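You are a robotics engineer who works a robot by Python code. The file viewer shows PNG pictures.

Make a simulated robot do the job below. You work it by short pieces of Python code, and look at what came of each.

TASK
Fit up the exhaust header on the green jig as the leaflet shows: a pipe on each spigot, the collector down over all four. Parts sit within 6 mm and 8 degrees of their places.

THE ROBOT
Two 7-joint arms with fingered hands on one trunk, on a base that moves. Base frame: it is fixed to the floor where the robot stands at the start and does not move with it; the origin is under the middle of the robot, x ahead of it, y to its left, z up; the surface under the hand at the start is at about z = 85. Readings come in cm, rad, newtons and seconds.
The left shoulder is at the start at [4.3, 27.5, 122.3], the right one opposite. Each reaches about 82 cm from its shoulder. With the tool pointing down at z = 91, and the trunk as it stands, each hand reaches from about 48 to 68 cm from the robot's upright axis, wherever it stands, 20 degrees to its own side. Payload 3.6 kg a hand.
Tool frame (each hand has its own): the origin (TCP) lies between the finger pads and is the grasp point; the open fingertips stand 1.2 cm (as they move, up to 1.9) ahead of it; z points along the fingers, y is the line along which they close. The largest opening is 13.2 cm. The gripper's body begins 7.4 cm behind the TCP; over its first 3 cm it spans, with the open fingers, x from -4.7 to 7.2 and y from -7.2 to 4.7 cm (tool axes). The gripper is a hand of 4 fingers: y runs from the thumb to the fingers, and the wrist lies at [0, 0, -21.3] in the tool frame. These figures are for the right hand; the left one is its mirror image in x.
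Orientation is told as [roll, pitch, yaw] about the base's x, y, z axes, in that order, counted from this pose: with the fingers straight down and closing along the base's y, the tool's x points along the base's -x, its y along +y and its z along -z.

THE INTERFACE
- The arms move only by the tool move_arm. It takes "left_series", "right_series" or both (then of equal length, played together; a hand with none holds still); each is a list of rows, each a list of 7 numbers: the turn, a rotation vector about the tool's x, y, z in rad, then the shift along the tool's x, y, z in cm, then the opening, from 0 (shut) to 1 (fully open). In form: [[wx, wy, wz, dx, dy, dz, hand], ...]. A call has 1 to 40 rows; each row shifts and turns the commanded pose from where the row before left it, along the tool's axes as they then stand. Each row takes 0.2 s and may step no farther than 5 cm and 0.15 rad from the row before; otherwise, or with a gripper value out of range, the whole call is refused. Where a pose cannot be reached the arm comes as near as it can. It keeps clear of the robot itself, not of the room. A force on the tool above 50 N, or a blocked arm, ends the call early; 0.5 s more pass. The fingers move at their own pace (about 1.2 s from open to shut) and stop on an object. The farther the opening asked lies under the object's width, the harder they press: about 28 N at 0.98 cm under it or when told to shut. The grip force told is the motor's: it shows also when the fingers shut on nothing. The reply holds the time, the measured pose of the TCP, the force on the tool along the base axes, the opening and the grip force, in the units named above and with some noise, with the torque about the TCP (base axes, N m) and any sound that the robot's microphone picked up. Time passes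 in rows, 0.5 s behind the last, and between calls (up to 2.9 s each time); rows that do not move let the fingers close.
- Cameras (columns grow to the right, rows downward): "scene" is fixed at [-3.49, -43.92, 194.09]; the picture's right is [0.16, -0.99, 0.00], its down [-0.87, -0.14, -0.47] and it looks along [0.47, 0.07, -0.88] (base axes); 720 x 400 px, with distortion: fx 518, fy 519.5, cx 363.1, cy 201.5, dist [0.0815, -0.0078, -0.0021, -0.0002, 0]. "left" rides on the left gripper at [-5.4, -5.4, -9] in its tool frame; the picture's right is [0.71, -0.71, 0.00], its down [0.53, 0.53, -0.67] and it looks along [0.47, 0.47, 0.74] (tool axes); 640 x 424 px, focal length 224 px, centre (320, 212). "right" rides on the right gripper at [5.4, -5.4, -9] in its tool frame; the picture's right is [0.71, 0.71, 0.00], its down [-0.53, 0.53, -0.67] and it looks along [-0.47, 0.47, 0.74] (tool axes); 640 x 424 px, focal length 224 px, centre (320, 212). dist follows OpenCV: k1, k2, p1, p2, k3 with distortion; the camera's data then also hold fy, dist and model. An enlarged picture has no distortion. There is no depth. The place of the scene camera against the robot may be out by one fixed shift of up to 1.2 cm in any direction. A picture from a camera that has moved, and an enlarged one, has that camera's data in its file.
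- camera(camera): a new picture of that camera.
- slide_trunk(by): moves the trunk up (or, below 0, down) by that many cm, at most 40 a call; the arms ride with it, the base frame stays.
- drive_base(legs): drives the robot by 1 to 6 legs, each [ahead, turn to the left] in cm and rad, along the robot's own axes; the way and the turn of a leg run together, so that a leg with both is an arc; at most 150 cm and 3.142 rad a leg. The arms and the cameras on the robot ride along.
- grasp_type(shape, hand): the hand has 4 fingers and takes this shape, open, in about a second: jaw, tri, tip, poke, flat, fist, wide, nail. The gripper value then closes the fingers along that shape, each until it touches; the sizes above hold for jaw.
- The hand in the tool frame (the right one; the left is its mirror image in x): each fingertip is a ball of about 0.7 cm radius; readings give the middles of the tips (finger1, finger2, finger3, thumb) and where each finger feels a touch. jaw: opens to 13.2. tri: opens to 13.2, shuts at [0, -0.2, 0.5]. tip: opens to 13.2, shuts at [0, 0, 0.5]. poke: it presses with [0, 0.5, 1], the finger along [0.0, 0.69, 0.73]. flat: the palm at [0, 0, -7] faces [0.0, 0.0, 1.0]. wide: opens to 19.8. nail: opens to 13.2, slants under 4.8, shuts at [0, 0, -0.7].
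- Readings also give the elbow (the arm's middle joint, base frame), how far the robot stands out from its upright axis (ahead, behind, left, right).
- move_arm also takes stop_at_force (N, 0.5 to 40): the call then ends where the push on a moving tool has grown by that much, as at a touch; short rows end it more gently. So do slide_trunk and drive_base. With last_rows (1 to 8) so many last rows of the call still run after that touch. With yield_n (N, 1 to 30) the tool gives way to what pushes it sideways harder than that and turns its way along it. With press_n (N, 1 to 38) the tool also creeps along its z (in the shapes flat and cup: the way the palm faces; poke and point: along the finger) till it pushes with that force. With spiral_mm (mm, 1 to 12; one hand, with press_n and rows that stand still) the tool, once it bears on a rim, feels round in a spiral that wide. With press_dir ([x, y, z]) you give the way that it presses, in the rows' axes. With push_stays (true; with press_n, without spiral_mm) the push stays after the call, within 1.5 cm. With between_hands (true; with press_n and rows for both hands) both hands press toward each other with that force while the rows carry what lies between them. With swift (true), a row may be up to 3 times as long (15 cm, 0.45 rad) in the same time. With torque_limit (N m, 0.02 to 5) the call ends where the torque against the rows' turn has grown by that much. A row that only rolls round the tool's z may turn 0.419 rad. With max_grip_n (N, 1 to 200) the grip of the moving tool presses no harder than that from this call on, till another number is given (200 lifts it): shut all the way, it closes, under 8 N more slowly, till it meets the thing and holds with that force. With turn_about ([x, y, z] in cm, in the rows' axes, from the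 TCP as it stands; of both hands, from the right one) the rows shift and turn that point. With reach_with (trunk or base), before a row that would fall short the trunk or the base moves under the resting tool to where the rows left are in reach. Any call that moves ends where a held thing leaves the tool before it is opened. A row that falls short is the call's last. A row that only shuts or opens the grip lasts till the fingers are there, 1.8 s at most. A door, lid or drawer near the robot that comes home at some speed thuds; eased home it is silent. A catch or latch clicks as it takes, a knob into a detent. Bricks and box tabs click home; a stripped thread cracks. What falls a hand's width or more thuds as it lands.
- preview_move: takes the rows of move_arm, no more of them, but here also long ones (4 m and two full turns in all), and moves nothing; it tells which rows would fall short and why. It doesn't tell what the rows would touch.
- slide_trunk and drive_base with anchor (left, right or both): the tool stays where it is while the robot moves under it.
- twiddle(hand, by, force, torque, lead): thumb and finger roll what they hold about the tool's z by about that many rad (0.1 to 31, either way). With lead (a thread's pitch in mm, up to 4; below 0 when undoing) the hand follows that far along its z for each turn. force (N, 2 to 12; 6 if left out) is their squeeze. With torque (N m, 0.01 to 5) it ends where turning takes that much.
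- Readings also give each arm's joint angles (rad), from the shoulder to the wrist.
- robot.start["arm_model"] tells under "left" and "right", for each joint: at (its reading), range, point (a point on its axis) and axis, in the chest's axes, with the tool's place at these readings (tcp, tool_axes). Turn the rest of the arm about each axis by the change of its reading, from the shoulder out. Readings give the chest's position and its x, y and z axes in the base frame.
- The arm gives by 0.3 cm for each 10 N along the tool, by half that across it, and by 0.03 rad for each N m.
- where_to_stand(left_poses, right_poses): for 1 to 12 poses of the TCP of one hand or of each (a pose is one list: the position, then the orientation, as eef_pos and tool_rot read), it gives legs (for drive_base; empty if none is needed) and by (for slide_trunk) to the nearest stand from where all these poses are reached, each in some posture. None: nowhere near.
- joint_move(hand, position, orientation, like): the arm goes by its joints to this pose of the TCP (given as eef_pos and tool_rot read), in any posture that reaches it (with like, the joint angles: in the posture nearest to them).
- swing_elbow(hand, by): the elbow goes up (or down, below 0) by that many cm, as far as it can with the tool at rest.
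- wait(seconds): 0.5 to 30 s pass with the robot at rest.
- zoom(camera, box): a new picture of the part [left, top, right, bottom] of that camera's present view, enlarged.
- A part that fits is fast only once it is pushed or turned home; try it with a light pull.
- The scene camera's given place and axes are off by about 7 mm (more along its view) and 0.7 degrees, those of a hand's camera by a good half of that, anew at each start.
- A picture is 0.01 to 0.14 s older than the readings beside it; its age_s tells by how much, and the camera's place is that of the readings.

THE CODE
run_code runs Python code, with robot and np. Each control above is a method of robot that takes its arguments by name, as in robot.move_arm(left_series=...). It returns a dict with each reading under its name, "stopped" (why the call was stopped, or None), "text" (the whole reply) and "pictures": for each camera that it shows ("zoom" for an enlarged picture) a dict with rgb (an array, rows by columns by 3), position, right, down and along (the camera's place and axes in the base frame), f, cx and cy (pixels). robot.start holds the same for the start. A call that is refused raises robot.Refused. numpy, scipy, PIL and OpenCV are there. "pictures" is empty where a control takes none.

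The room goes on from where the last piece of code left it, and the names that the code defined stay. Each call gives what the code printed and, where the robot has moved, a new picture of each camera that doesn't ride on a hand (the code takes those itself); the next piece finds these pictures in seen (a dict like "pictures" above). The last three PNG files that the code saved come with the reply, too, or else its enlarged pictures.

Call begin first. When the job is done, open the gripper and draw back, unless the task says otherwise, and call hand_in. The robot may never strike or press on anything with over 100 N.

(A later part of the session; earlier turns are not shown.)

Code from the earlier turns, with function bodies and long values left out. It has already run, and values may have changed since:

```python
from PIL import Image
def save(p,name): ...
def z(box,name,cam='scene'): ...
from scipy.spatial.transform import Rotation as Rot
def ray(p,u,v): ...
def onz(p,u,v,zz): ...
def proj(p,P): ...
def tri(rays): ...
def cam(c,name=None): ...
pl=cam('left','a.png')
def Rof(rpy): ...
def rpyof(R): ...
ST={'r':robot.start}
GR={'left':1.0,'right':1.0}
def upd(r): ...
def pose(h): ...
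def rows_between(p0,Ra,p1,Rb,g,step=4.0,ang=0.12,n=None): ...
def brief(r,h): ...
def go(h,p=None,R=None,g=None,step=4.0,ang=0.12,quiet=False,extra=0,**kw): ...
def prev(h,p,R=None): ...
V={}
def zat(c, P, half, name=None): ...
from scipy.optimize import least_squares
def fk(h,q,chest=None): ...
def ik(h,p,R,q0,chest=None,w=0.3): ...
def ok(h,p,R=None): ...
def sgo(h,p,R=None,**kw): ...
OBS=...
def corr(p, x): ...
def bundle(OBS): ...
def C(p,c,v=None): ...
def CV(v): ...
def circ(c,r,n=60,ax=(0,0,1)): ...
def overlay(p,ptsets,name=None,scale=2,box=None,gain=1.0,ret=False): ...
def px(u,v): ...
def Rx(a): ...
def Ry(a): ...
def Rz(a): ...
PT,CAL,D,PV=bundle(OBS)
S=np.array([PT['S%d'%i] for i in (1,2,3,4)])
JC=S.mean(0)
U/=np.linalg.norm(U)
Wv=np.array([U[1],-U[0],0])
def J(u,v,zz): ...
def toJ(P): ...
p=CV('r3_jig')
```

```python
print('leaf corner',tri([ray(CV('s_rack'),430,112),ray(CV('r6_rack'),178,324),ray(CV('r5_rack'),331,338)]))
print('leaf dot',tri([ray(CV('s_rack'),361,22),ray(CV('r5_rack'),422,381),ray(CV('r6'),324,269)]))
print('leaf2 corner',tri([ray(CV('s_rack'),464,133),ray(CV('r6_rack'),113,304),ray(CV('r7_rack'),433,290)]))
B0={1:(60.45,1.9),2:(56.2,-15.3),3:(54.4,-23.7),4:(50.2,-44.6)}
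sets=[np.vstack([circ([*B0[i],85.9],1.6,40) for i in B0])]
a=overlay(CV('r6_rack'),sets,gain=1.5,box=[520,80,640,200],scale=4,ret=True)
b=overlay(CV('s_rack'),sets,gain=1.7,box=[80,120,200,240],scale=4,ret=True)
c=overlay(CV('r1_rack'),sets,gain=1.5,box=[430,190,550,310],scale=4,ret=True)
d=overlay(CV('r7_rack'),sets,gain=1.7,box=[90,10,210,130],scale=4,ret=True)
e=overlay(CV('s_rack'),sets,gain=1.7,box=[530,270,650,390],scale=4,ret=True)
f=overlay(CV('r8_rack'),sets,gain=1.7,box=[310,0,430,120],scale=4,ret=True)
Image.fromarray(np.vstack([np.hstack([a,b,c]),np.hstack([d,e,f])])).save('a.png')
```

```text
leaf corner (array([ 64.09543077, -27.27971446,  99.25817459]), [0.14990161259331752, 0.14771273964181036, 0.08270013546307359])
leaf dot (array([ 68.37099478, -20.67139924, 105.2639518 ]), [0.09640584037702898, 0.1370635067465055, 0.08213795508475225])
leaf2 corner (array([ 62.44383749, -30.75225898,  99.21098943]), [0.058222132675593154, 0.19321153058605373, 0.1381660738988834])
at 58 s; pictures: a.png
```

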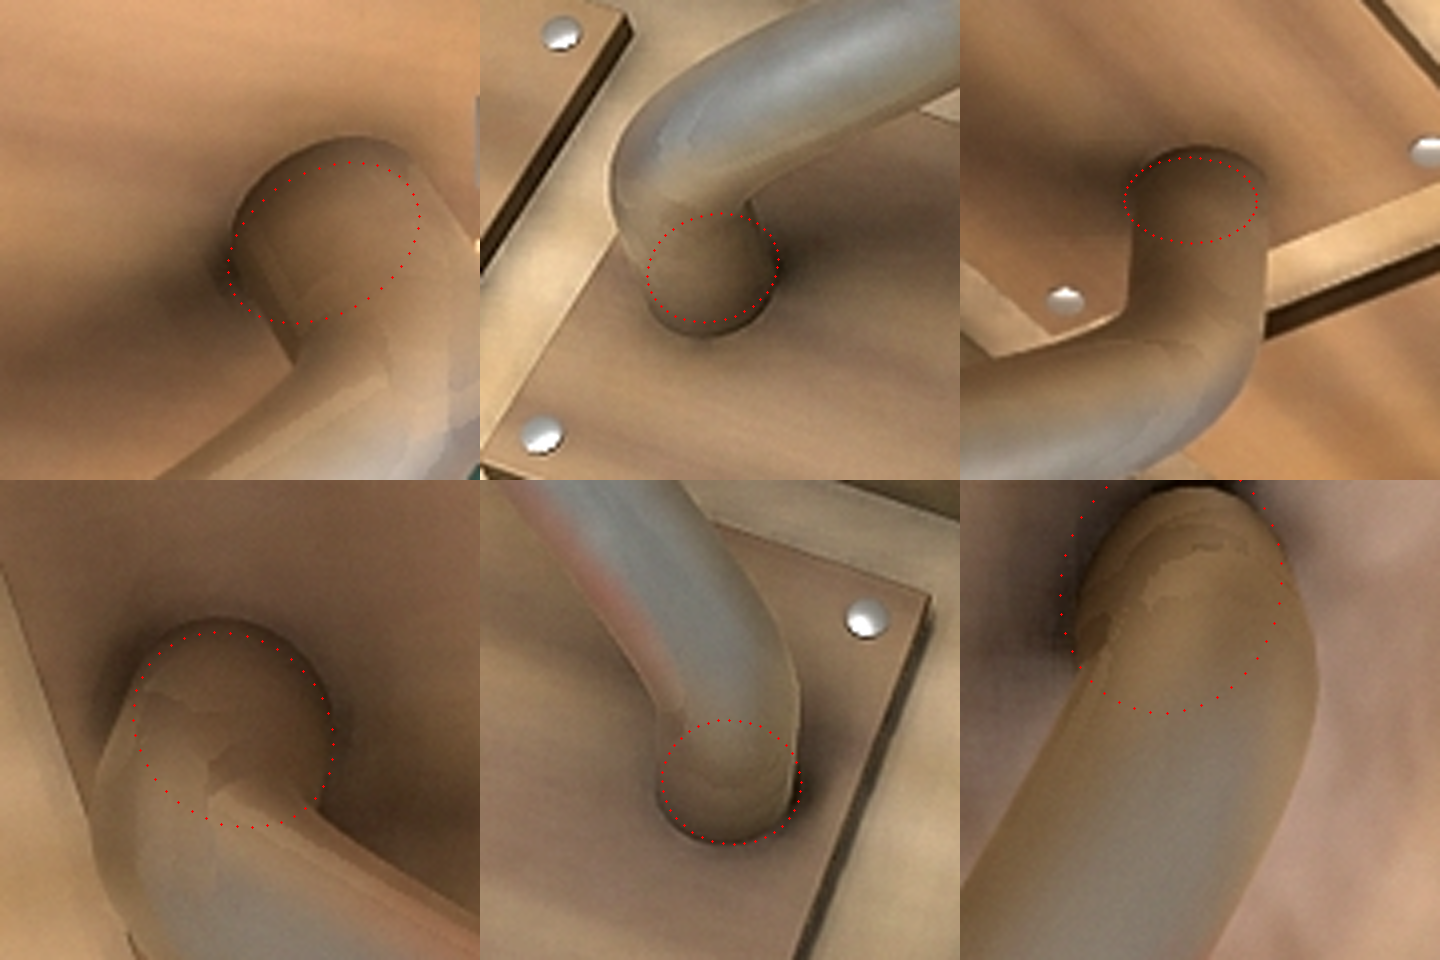

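```python
B0={1:(59.95,1.9),2:(56.1,-15.3),3:(54.3,-23.7),4:(50.05,-44.45)}
d2r=np.pi/180
poses=[[61.4,-8.8,103.8,0,0,187*d2r],[61.4,-8.8,112,0,0,187*d2r],[55.7,-35.5,103.8,0,0,57*d2r],[*J(1.85,6.65,105),0,0,213*d2r],[*J(1.85,2.95,105),0,0,213*d2r],[*J(0,4.8,120),0,0,213*d2r]]
r=robot.where_to_stand(right_poses=[list(map(float,p)) for p in poses]);print(r['text'])
for ch in ([0.1,0,135.7],[0.1,0,128],[5,0,135.7],[5,0,128]):
    q,e,m=ik('right',np.array(poses[0][:3]),poses[0][3:],ST['r']['right_joint angles'],chest=ch);print(ch,np.round(q,2),round(e,2),round(m,2))
print(ST['r']['stands out'])
```

```text
legs: [[15.0, 0.0]]
by: 0.0
[0.1, 0, 135.7] [ 1.45  0.04 -1.47  0.2  -1.45  1.33 -1.27] 1.16 0.17
[0.1, 0, 128] [ 1.57  0.08 -1.47  0.23 -1.39  1.46 -1.26] 0.26 0.19
[5, 0, 135.7] [ 1.45  0.31 -1.58  0.84 -1.44  1.27 -0.9 ] 0.0 0.71
[5, 0, 128] [ 1.61  0.4  -1.61  0.96 -1.32  1.34 -0.87] 0.0 0.67
[50.6, 26.0, 58.5, 45.8]
at 58 s; pictures: scene
```

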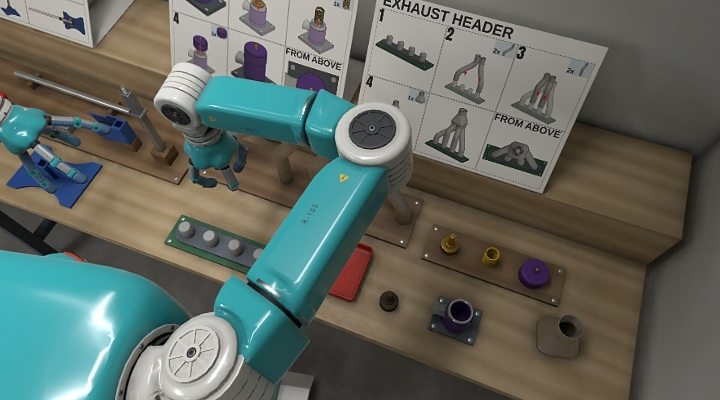

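```python
r=upd(robot.drive_base(legs=[[5,0]],anchor='both'));print(r['text'])
q=zat('left',[37,-7,88],16)
overlay(C(q,'l'),[np.vstack([circ(J(u,0,90.4),1.17) for u in (9,3,-3,-9)])],'a.png',scale=2,box=[160,0,480,424])
```

```text
time: 60.4
left_eef_pos: [39.75, 16.03, 112.07]
left_tool_rot: [0.45, 0.411, 2.455]
left_force: [-0.2, -0.4, 1.0]
left_moment: [0.01, 0.02, 0.0]
left_grip_width: 13.19
left_grasp_force: 0.0
left_shape: jaw
left_fingertips: [[-7.24, -0.01, 0.51], [-0.02, 7.29, 0.5], [7.3, 0.02, 0.54], [-0.11, -7.3, 0.52]]
left_joint angles: [1.072, 1.26, -1.243, 2.231, -1.47, 0.836, 1.869]
left_elbow: [26.67, 53.52, 135.38]
right_eef_pos: [39.91, -11.84, 113.94]
right_tool_rot: [-0.002, 0.002, 2.362]
right_force: [0.1, -0.2, -1.0]
right_moment: [0.04, 0.04, 0.0]
right_grip_width: 3.27
right_grasp_force: 0.1
right_shape: jaw
right_fingertips: [[2.3, 0.01, 0.57], [0.01, 2.26, 0.53], [-2.26, -0.02, 0.49], [-0.03, -2.29, 0.63]]
right_joint angles: [1.457, 0.805, -1.354, 2.112, -1.587, 1.461, 0.805]
right_elbow: [37.51, -40.44, 138.47]
trunk travel left (down, up): [-63.3, 4.2]
robot x, y, heading: [4.55, -0.33, 0.001]
stands out: [45.7, 25.2, 60.0, 46.7]
chest position: [5.0, -0.14, 135.67]
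chest axes: [[1.0, 0.0, -0.0019], [0.0, 1.0, 0.0], [0.0019, 0.0, 1.0]]
at 60 s; pictures: scene, a.png
```

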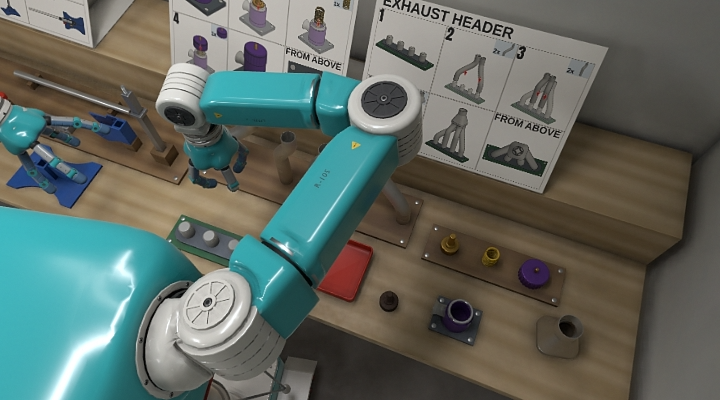

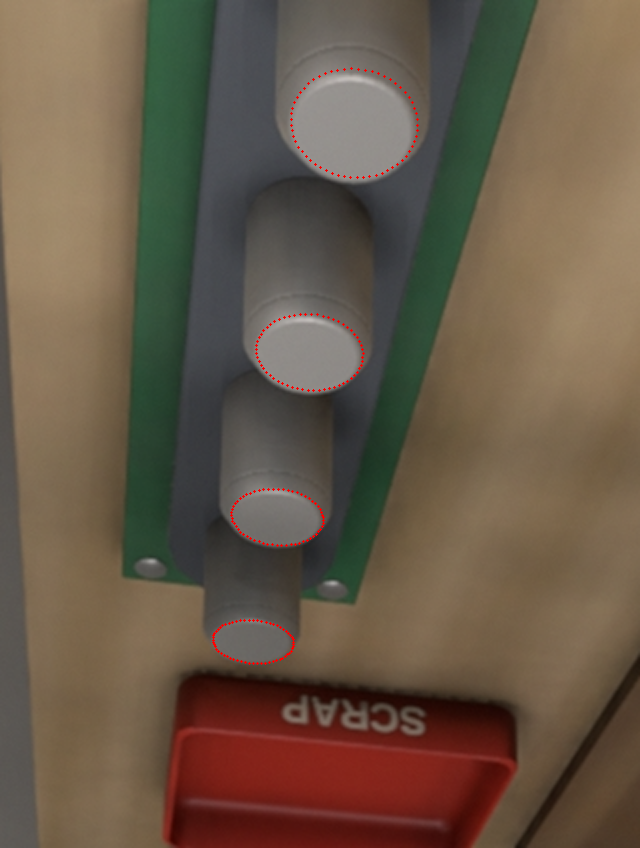

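```python
def tiltR(dirang,th): # tilt the up axis toward dirang by th
    return Rot.from_rotvec(th*np.array([-np.sin(dirang),np.cos(dirang),0])).as_matrix()
R1=tiltR(-82.3*d2r,0.05)@Rof([0,0,187.4*d2r])
T1=PT['T1']
sgo('right',[55,-9,113],[0,0,187*d2r],g=0.48,quiet=True)
sgo('right',T1-R1[:,2]*3.5,R1,step=2.5)
q=zat('right',T1,5);qc=C(q,'r')
overlay(qc,[circ(T1,1.5,ax=-R1[:,2])],'a.png')
cam('right','b.png')
```

```text
right t 63.8 pos [ 61.57  -8.81 108.19] rot [-0.05   0.007 -3.017] F [0.2, -0.6, 0.2] M [-0.01, 0.03, 0.03] w 6.24 gf 0.1 stop None
at 64 s; pictures: scene, a.png, b.png
```

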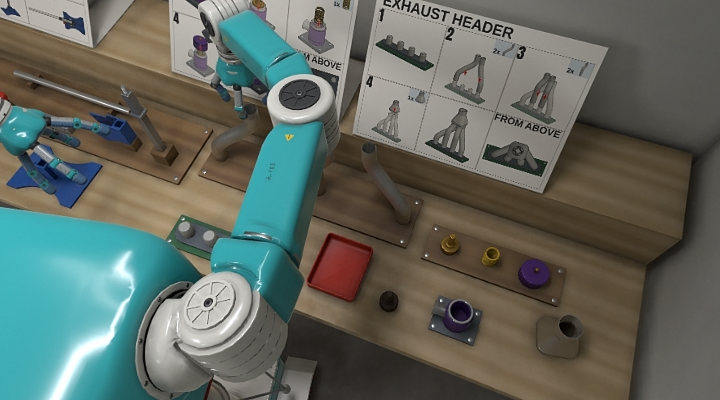

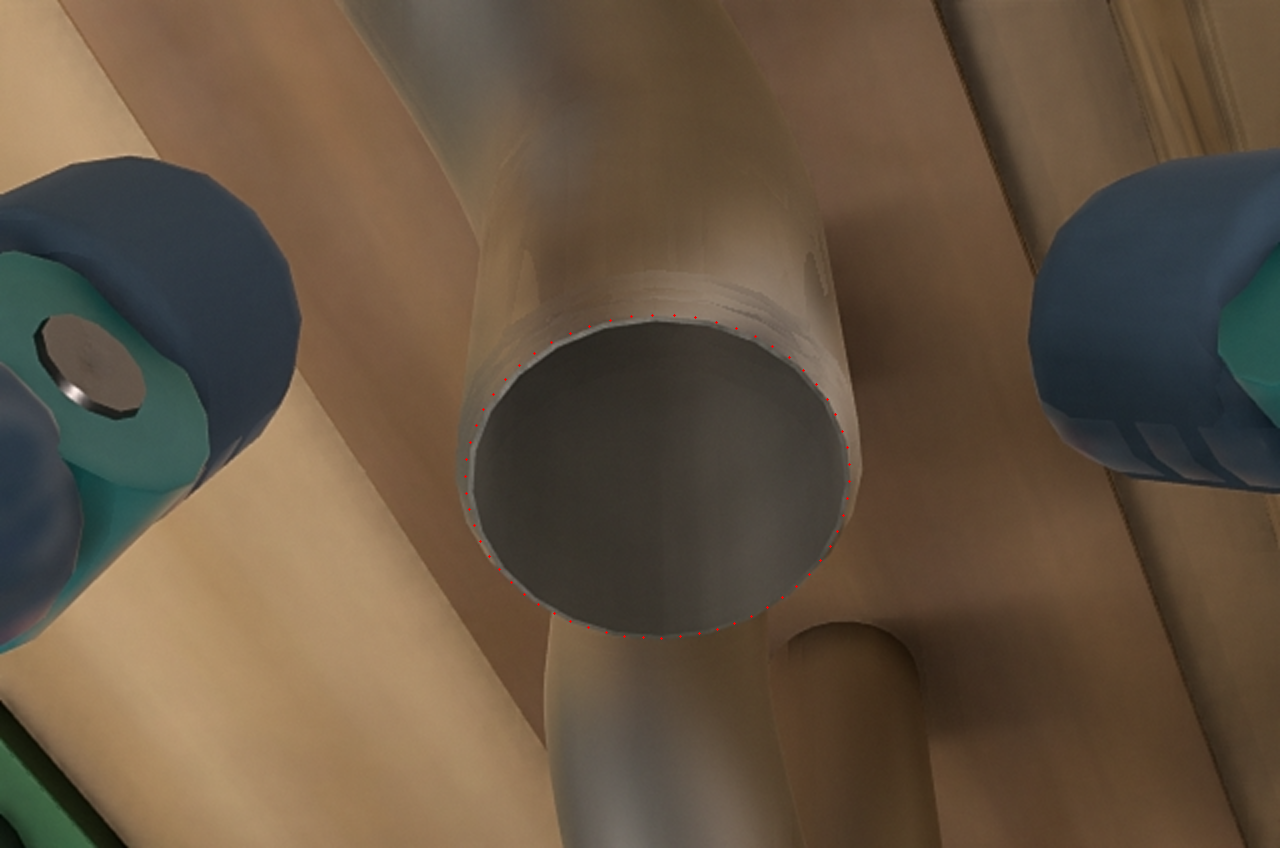

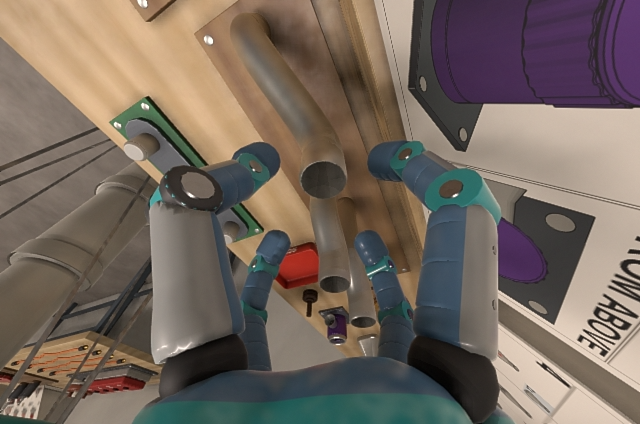

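```python
def fine(h,p,R,n=3,tol=0.06,**kw):
    if np.ndim(R)==1:R=Rof(R)
    for i in range(n):
        p0,Ra=pose(h)
        if np.linalg.norm(p0-p)<tol and Rot.from_matrix(Ra.T@R).magnitude()<0.004: break
        r=go(h,p,R,quiet=True,extra=1,**kw)
        if r['stopped']: print('STOP',r['stopped']);break
    brief(ST['r'],h)
def grip(h,g,n=3,**kw):
    GR[h]=g
    r=upd(robot.move_arm(**{h+'_series':[[0,0,0,0,0,0,g]]*n},**kw));brief(r,h);print(r[h+'_fingertips']);return r
G1=T1+R1[:,2]*0.9
r=go('right',G1,R1,step=1.0,stop_at_force=5)
fine('right',G1,R1)
r=grip('right',0.0,max_grip_n=30)
print(r['text'])
cam('right','a.png')
```

```text
right t 66.1 pos [ 61.37  -8.74 103.89] rot [-0.051 -0.006 -3.01 ] F [0.6, 0.2, 0.4] M [-0.02, 0.01, 0.0] w 6.24 gf 0.1 stop None
right t 67.8 pos [ 61.31  -8.7  103.79] rot [-0.05   0.    -3.012] F [-0.5, 0.4, 0.0] M [-0.02, 0.0, -0.01] w 6.24 gf 0.1 stop None
right t 70.1 pos [ 61.36  -8.65 103.84] rot [-5.000e-02  1.000e-03 -3.009e+00] F [-0.4, 1.5, -0.2] M [0.01, -0.05, 0.01] w 2.48 gf 19.9 stop None
[[2.15, 0.02, 0.49], [0.02, 2.02, 0.48], [-1.61, 0.02, 0.44], [-0.07, -1.7, 0.46]]
time: 70.1
left_eef_pos: [39.72, 16.14, 112.0]
left_tool_rot: [0.45, 0.411, 2.455]
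left_force: [-0.1, 0.4, 0.2]
left_mean force: [0.06, -0.11, 0.05]
left_moment: [0.0, 0.02, 0.02]
left_grip_width: 13.19
left_grasp_force: 0.0
left_shape: jaw
left_fingertips: [[-7.24, -0.01, 0.51], [-0.02, 7.29, 0.5], [7.3, 0.02, 0.54], [-0.11, -7.3, 0.52]]
left_joint angles: [1.07, 1.258, -1.243, 2.231, -1.471, 0.836, 1.869]
left_elbow: [26.67, 53.52, 135.38]
right_eef_pos: [61.36, -8.65, 103.84]
right_tool_rot: [-0.05, 0.001, -3.009]
right_force: [-0.4, 1.5, -0.2]
right_mean force: [-0.32, 0.45, 0.15]
right_moment: [0.01, -0.05, 0.01]
right_grip_width: 2.48
right_grasp_force: 19.9
right_shape: jaw
right_fingertips: [[2.15, 0.02, 0.49], [0.02, 2.02, 0.48], [-1.61, 0.02, 0.44], [-0.07, -1.7, 0.46]]
right_touch: [[1.88, 0.07, 0.5], [0.1, 1.76, 0.52], [-1.34, 0.06, 0.48], [0.03, -1.37, 0.52]]
right_joint angles: [1.374, 0.34, -1.388, 0.878, -1.587, 1.326, -0.915]
right_elbow: [39.46, -28.01, 131.4]
right joints allow a turn about the tool's z of: [3.84, -2.094]
trunk travel left (down, up): [-63.3, 4.2]
robot x, y, heading: [4.53, -0.33, 0.001]
stands out: [63.5, 25.1, 60.0, 35.6]
chest position: [5.02, -0.01, 135.62]
chest axes: [[1.0, 0.0, -0.0014], [0.0, 1.0, -0.0002], [0.0014, 0.0002, 1.0]]
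at 70 s; pictures: scene, a.png
```

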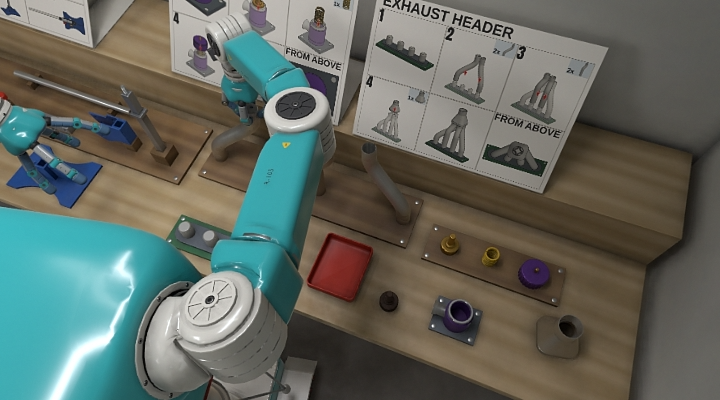

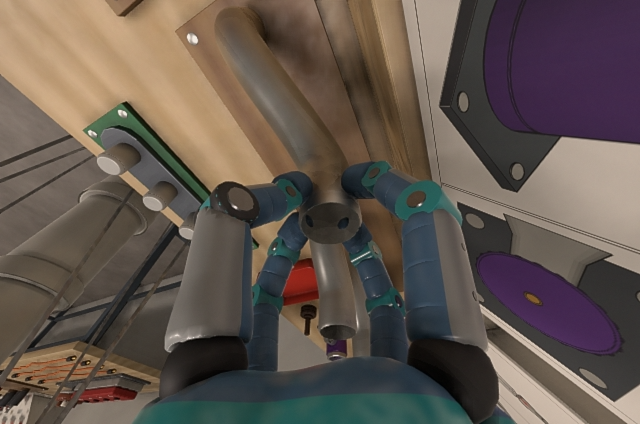

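```python
p0,Ra=pose('right')
r=go('right',p0+[0,0,1.5],None,step=0.4,stop_at_force=10,extra=2)
r=go('right',p0+[0,0,6],None,step=0.8,stop_at_force=10,extra=3)
print(r['right_fingertips'],r.get('right_touch'),r.get('right_mean force'))
cam('right','a.png');cam('left','b.png')
```

```text
right t 71.8 pos [ 61.37  -8.9  105.37] rot [-0.049  0.    -3.011] F [-0.7, 0.8, -2.3] M [-0.03, -0.02, -0.03] w 2.51 gf 28.2 stop None
right t 74.7 pos [ 61.31  -8.5  109.64] rot [-0.047  0.    -3.011] F [0.2, 0.7, -2.4] M [-0.08, 0.01, 0.0] w 2.48 gf 27.6 stop None
[[2.15, 0.02, 0.49], [0.02, 2.02, 0.48], [-1.61, 0.02, 0.44], [-0.06, -1.71, 0.46]] [[1.87, 0.08, 0.5], [0.14, 1.89, 0.53], [-1.32, 0.07, 0.42], [0.11, -1.36, 0.35]] [0.02, 0.0, -2.57]
at 75 s; pictures: scene, a.png, b.png
```

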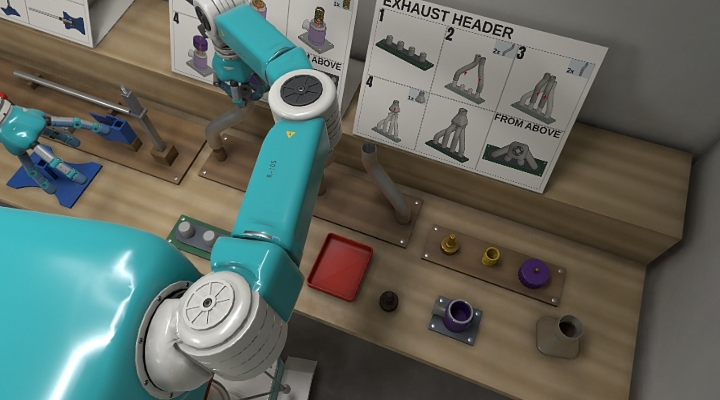

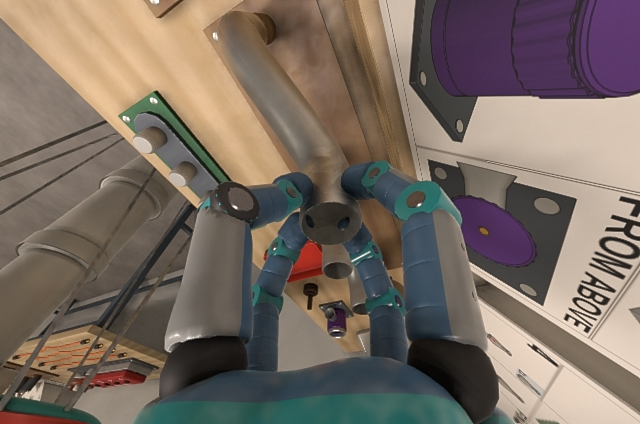

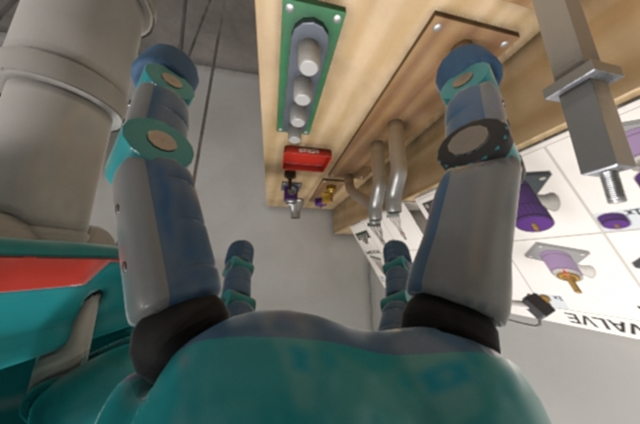

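```python
r=go('right',[61.0,-8.5,113],None,step=1.0,stop_at_force=8,extra=1)
z([190,90,280,170],'a.png')
```

```text
right t 76.8 pos [ 60.92  -8.54 113.23] rot [-0.047  0.    -3.011] F [0.4, -0.8, -2.4] M [-0.08, -0.02, 0.0] w 2.48 gf 28.2 stop None
at 77 s; pictures: scene, a.png
```

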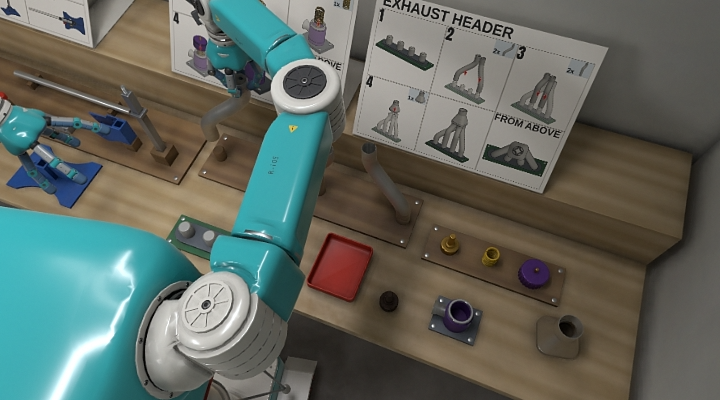

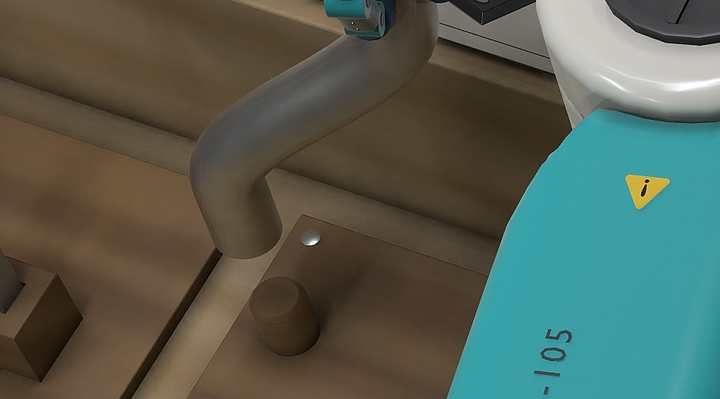

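```python
Rp=Rof([0,0,213*d2r])
sgo('right',J(1.85,6.65,112.3),Rp,step=2.5,ang=0.08)
fine('right',J(1.85,6.65,112.3),Rp)
LP=19.05
def foot_views(P,half=5):
    out={}
    for c in ('scene','left','right'):
        q=zat(c,P,half);out[c]=C(q,c)
    return out
def show(views,sets,name,scale=1.5,gain=1.3):
    ims=[overlay(p,sets,scale=scale,gain=gain,ret=True) for p in views.values()]
    W=max(i.shape[1] for i in ims)
    for k,i in enumerate(ims): Image.fromarray(i).save(name[k])
Fv=foot_views(J(9,0,94.2),6)
show(Fv,[circ(J(9,0,94.2),1.6),circ(J(9,0,90.4),1.17)],['a.png','b.png','c.png'])
```

```text
right t 78.9 pos [ 43.41  -5.85 112.04] rot [ 0.     0.    -2.572] F [0.0, 0.0, -2.9] M [-0.11, -0.04, 0.01] w 2.48 gf 28.0 stop None
right t 81.6 pos [ 43.6   -5.77 112.29] rot [-2.000e-03  0.000e+00 -2.564e+00] F [0.2, 0.4, -2.7] M [-0.09, -0.03, 0.02] w 2.48 gf 28.2 stop None
at 82 s; pictures: scene, a.png, b.png, c.png
```

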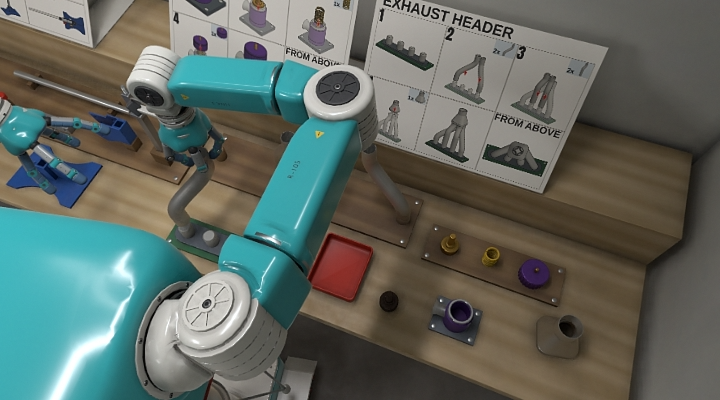

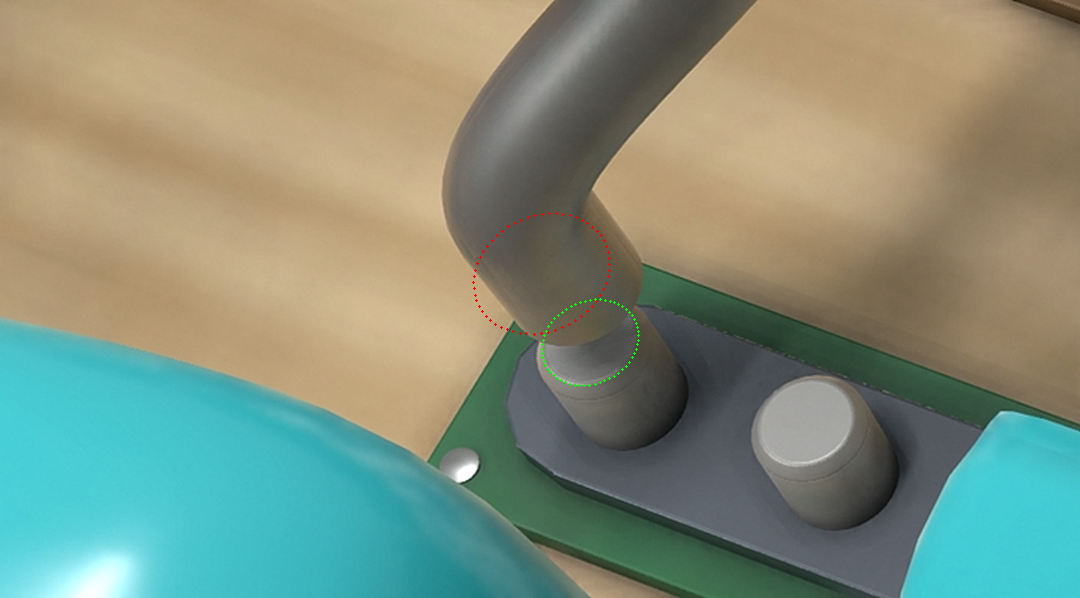

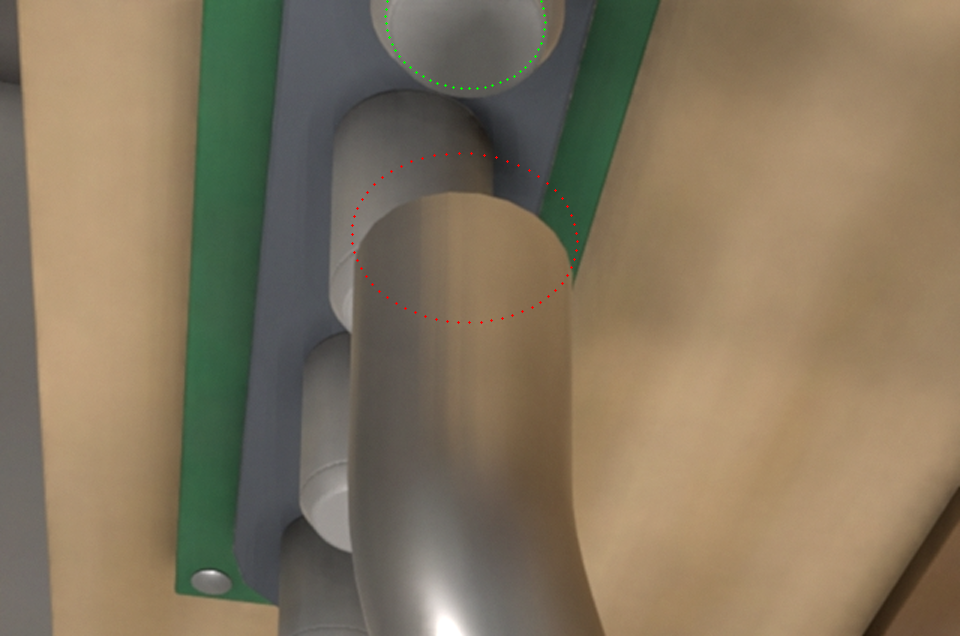

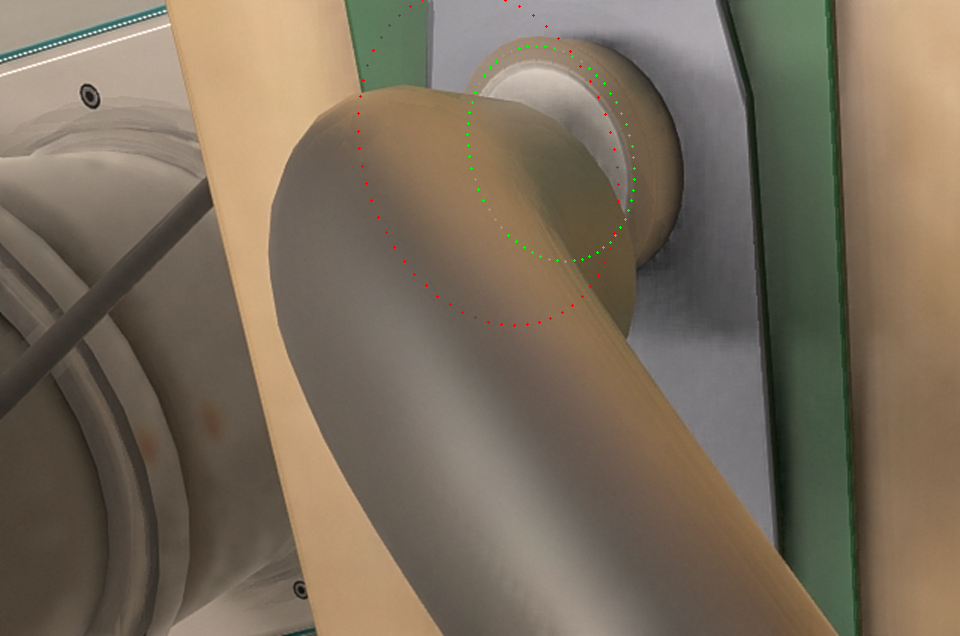

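```python
def fitcirc(views,pts,c0,r,scale=1.5,ax=(0,0,1),freez=True,freer=False):
    def f(x):
        c=x[:3] if freez else np.array([x[0],x[1],c0[2]])
        out=[]
        for k,P in pts.items():
            uv=proj(views[k],circ(c,x[3] if freer else r,720,ax))
            for a in P:
                a=(np.array(a)+0.5)/scale-0.5
                d=np.linalg.norm(uv-a,axis=1);i=np.argmin(d)
                t=uv[(i+1)%720]-uv[i-1];t/=np.linalg.norm(t)
                out.append(t[0]*(a-uv[i])[1]-t[1]*(a-uv[i])[0])
        out+=[1e-3*(x[3]-r),1e-3*(x[2]-c0[2])]
        return np.array(out)
    s=least_squares(f,np.r_[c0,r],diff_step=1e-4)
    print('fit',np.round(s.x,2),'J',np.round(toJ(s.x[:3]),2),'res',np.round(s.fun[:-2],1))
    return s.x[:3]
F=fitcirc(Fv,{'scene':[(527,333),(560,347),(600,341),(635,308),(642,280)],'left':[(356,255),(400,203),(455,192),(520,205),(560,238),(571,270)],'right':[(485,99),(550,117),(600,163),(628,220),(636,280)]},J(8,0,94.2),1.6)
p0,Ra=pose('right');print('foot in tool',Ra.T@(F-p0))
Tv={'right':C(zat('right',p0+[0,0,0.9],4),'r'),'left':C(zat('left',p0+[0,0,-1],6),'l')}
Tg=p0+Ra@np.array([0.27,0.22,-0.9])
show(Tv,[circ(Tg,1.5)],['a.png','b.png'])
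```

```text
fit [38.38  1.67 93.97  1.6 ] J [8.070e+00 9.000e-02 9.397e+01] res [ 0.6  0.1 -0.2 -2.5 -4.1 -2.3  0.4  0.2  1.6  2.2  1.8 -2.6 -2.1 -0.7
 -0.7 -1.8]
foot in tool [-0.3132498  -9.05210136 18.33406853]
at 82 s; pictures: a.png, b.png
```

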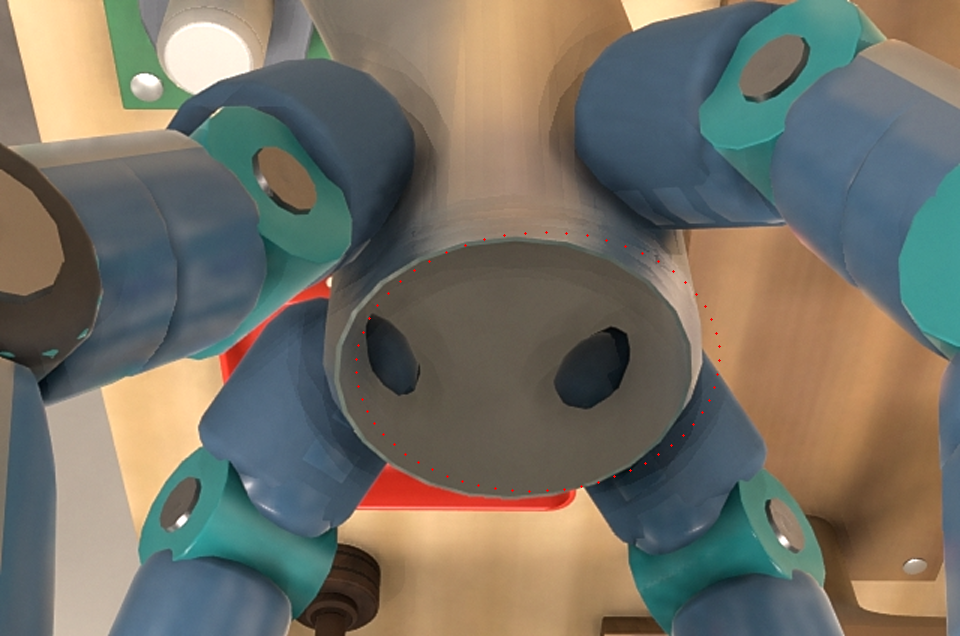

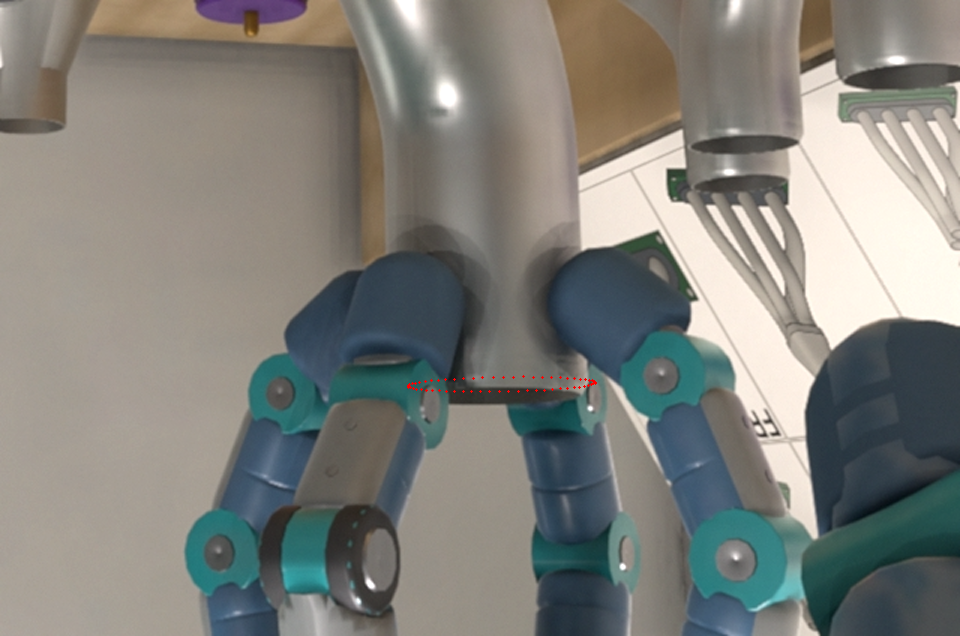

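```python
def place_pose(f_t,t_t,a_t,foot,dirang,up=(0,0,1)):
    a=np.array(a_t,float);a/=np.linalg.norm(a)
    o=np.array(t_t)-np.array(f_t);o=o-(o@a)*a;o/=np.linalg.norm(o)
    Mt=np.stack([o,np.cross(a,o),a],1)
    A=np.array(up,float);A/=np.linalg.norm(A)
    O=np.array([np.cos(dirang),np.sin(dirang),0]);O-=(O@A)*A;O/=np.linalg.norm(O)
    R=np.stack([O,np.cross(A,O),A],1)@Mt.T
    return np.array(foot)-R@np.array(f_t),R
JA=np.arctan2(Wv[1],Wv[0])
f_t=np.array([-0.31,-9.05,18.33]);t_t=np.array([0.17,0.10,-1.0]);a_t=[0.014,-0.031,-1]
dir1=JA-44*d2r
p,R=place_pose(f_t,t_t,a_t,J(9,0,91.2),dir1);print(p,rpyof(R),toJ(p+R@t_t))
go('right',p,R,step=1.0,ang=0.03,stop_at_force=5);fine('right',p,R)
p0,Ra=pose('right');Fp=p0+Ra@f_t;print(toJ(Fp))
Fv=foot_views(Fp,5)
show(Fv,[circ(Fp,1.6),circ(J(9,0,90.4),1.17)],['a.png','b.png','c.png'])
```

```text
[ 43.72768202  -5.45649952 109.24335494] [-0.03099008  0.01399236 -2.57081359] [  2.22924174   7.01132543 110.24205735]
right t 83.3 pos [ 43.64  -5.66 109.2 ] rot [-0.026  0.016 -2.571] F [-0.4, 0.3, -2.6] M [-0.09, -0.04, 0.01] w 2.48 gf 28.4 stop None
right t 86.0 pos [ 43.68  -5.53 109.23] rot [-0.028  0.016 -2.572] F [-0.7, 0.3, -3.1] M [-0.1, -0.06, -0.01] w 2.52 gf 28.2 stop None
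[8.91364521e+00 4.08007558e-02 9.11579048e+01]
at 86 s; pictures: scene, a.png, b.png, c.png
```

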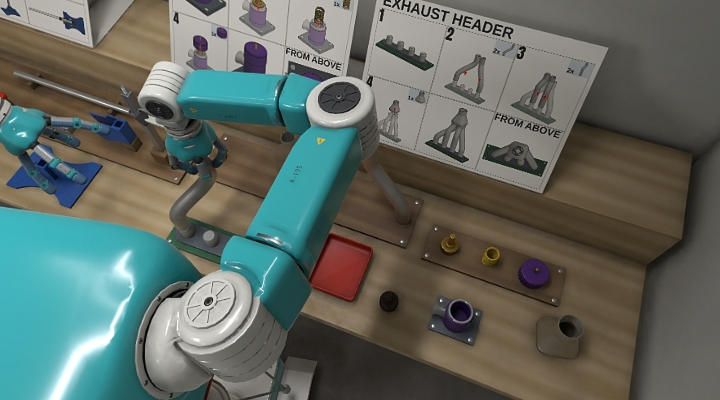

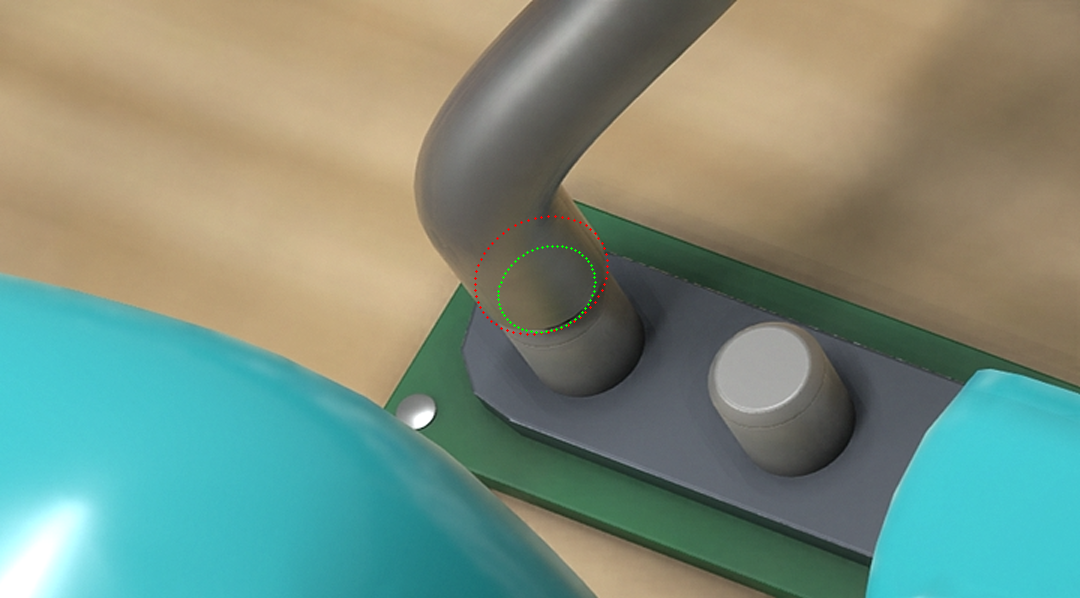

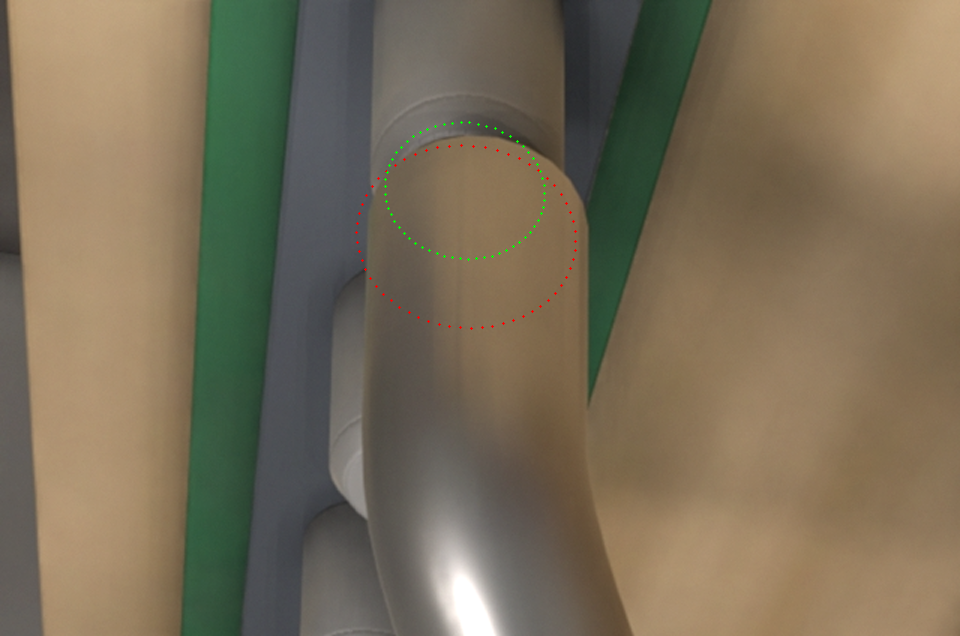

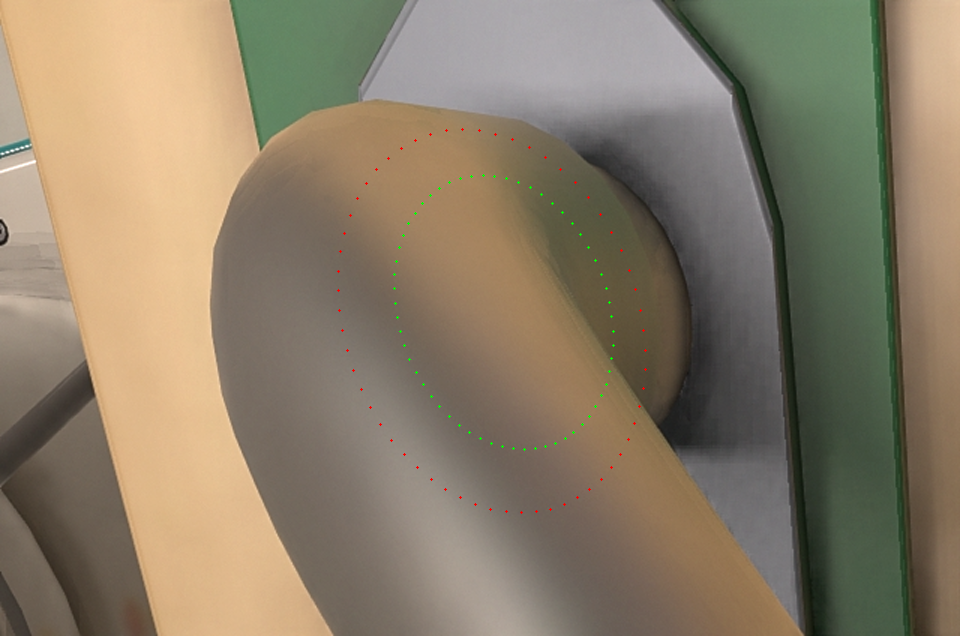

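```python
def rel(h,d,step=0.3,extra=2,rv=None,quiet=False,**kw):
    p0,Ra=pose(h);d=np.array(d,float)
    Rb=Ra if rv is None else Rot.from_rotvec(rv).as_matrix()@Ra
    rows=rows_between(p0,Ra,p0+d,Rb,GR[h],step,0.02)+[[0,0,0,0,0,0,GR[h]]]*extra
    r=upd(robot.move_arm(**{h+'_series':rows},**kw))
    if not quiet:
        brief(r,h);print('   meanF',r.get(h+'_mean force'))
    return r
rel('right',[-0.13,0,0])
for dz in (1.2,1.0,1.0):
    r=rel('right',[0,0,-dz],step=0.2,extra=3,stop_at_force=6)
    p0,Ra=pose('right');print('   foot',np.round(toJ(p0+Ra@f_t),2))
    if r['stopped']:break
q=zat('left',J(9,0,90),7,'a.png')
```

```text
right t 87.1 pos [ 43.64  -5.39 109.1 ] rot [-0.025  0.015 -2.572] F [1.1, 0.3, -2.6] M [-0.07, -0.06, -0.02] w 2.43 gf 27.9 stop None
   meanF [-0.23, -0.01, -2.45]
right t 89.6 pos [ 43.56  -5.44 108.22] rot [-0.027  0.016 -2.569] F [-1.2, 0.2, -3.3] M [-0.08, 0.0, 0.02] w 2.43 gf 27.6 stop None
   meanF [-0.27, -0.16, -2.4]
   foot [ 8.94 -0.1  90.14]
right t 91.7 pos [ 43.52  -5.53 107.1 ] rot [-0.027  0.016 -2.569] F [-0.3, 1.3, -1.9] M [-0.08, 0.0, 0.02] w 2.43 gf 27.8 stop None
   meanF [-0.11, 0.19, -2.26]
   foot [ 8.85 -0.12 89.02]
right t 93.8 pos [ 43.64  -5.37 106.03] rot [-0.027  0.016 -2.569] F [-0.5, 0.0, -1.8] M [-0.1, 0.0, -0.01] w 2.46 gf 27.9 stop None
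   meanF [-0.09, -0.09, -2.57]
   foot [ 9.030e+00 -4.000e-02  8.795e+01]
at 94 s; pictures: scene, a.png
```

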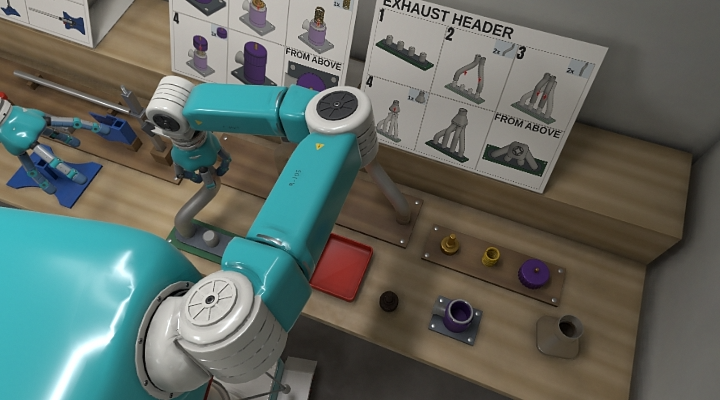

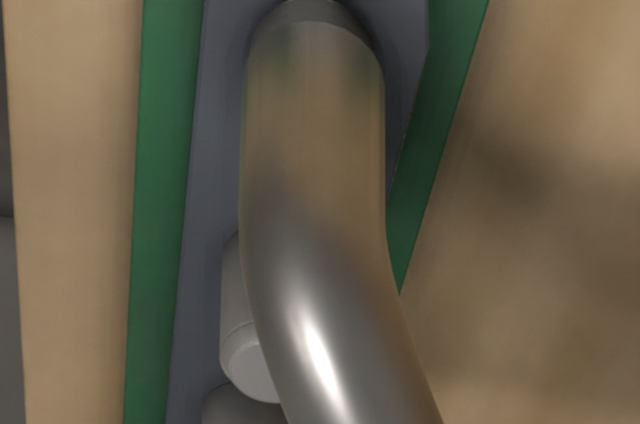

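```python
r=rel('right',[0,0,-1.8],step=0.15,extra=0,stop_at_force=5)
print(r['text'][:0]);r=upd(robot.wait(seconds=0.6));brief(r,'right');print(r.get('right_mean force'))
p0,Ra=pose('right');print('   foot',np.round(toJ(p0+Ra@f_t),2),'top',np.round(toJ(p0+Ra@t_t),2))
z([160,190,230,260],'a.png')
```

```text
right t 96.1 pos [ 43.57  -5.57 105.21] rot [-0.027  0.016 -2.569] F [0.5, -1.1, 0.1] M [-0.05, -0.03, 0.03] w 2.45 gf 27.9 stop stopped in row 9 (right hand): the force on the tool changed by as much as was asked; the commanded pose now lies on the row's line, as far along as the tool got
   meanF None

right t 96.7 pos [ 43.57  -5.57 105.21] rot [-0.027  0.016 -2.569] F [0.7, -1.8, 1.1] M [-0.07, 0.0, 0.06] w 2.45 gf 28.1 stop None
[0.07, -1.73, 0.78]
   foot [ 8.820e+00 -7.000e-02  8.713e+01] top [  2.09   6.88 106.21]
at 97 s; pictures: scene, a.png
```

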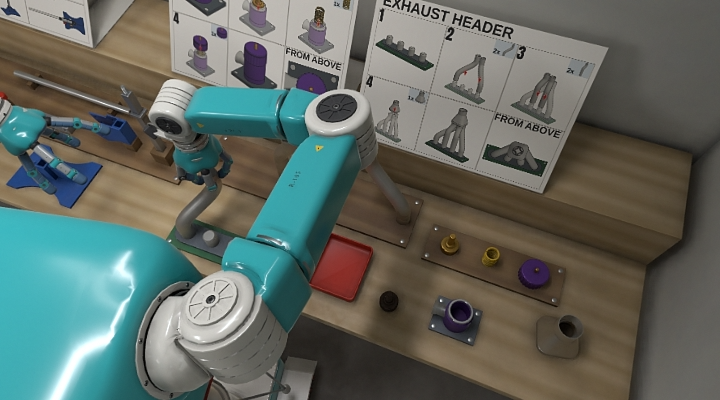

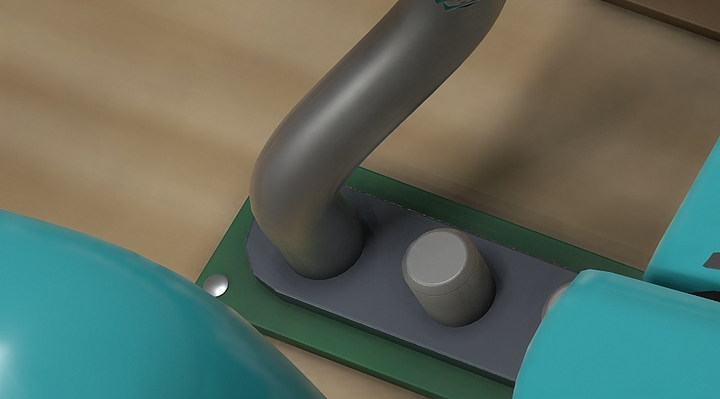

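```python
sgo('left',[39,17,105],Rx(-0.6)@Rof([0,0,2.36]),step=2)
q=C(zat('left',J(9,0,87.5),4),'l')
overlay(q,[circ(J(9,0,86.8),1.6)],'a.png',scale=1.5,gain=1.6)
cam('left','b.png')
```

```text
left t 98.7 pos [ 39.07  16.96 105.12] rot [0.45  0.411 2.455] F [0.4, -0.6, 0.4] M [0.03, -0.01, 0.0] w 13.19 gf 0.0 stop None
at 99 s; pictures: scene, a.png, b.png
```

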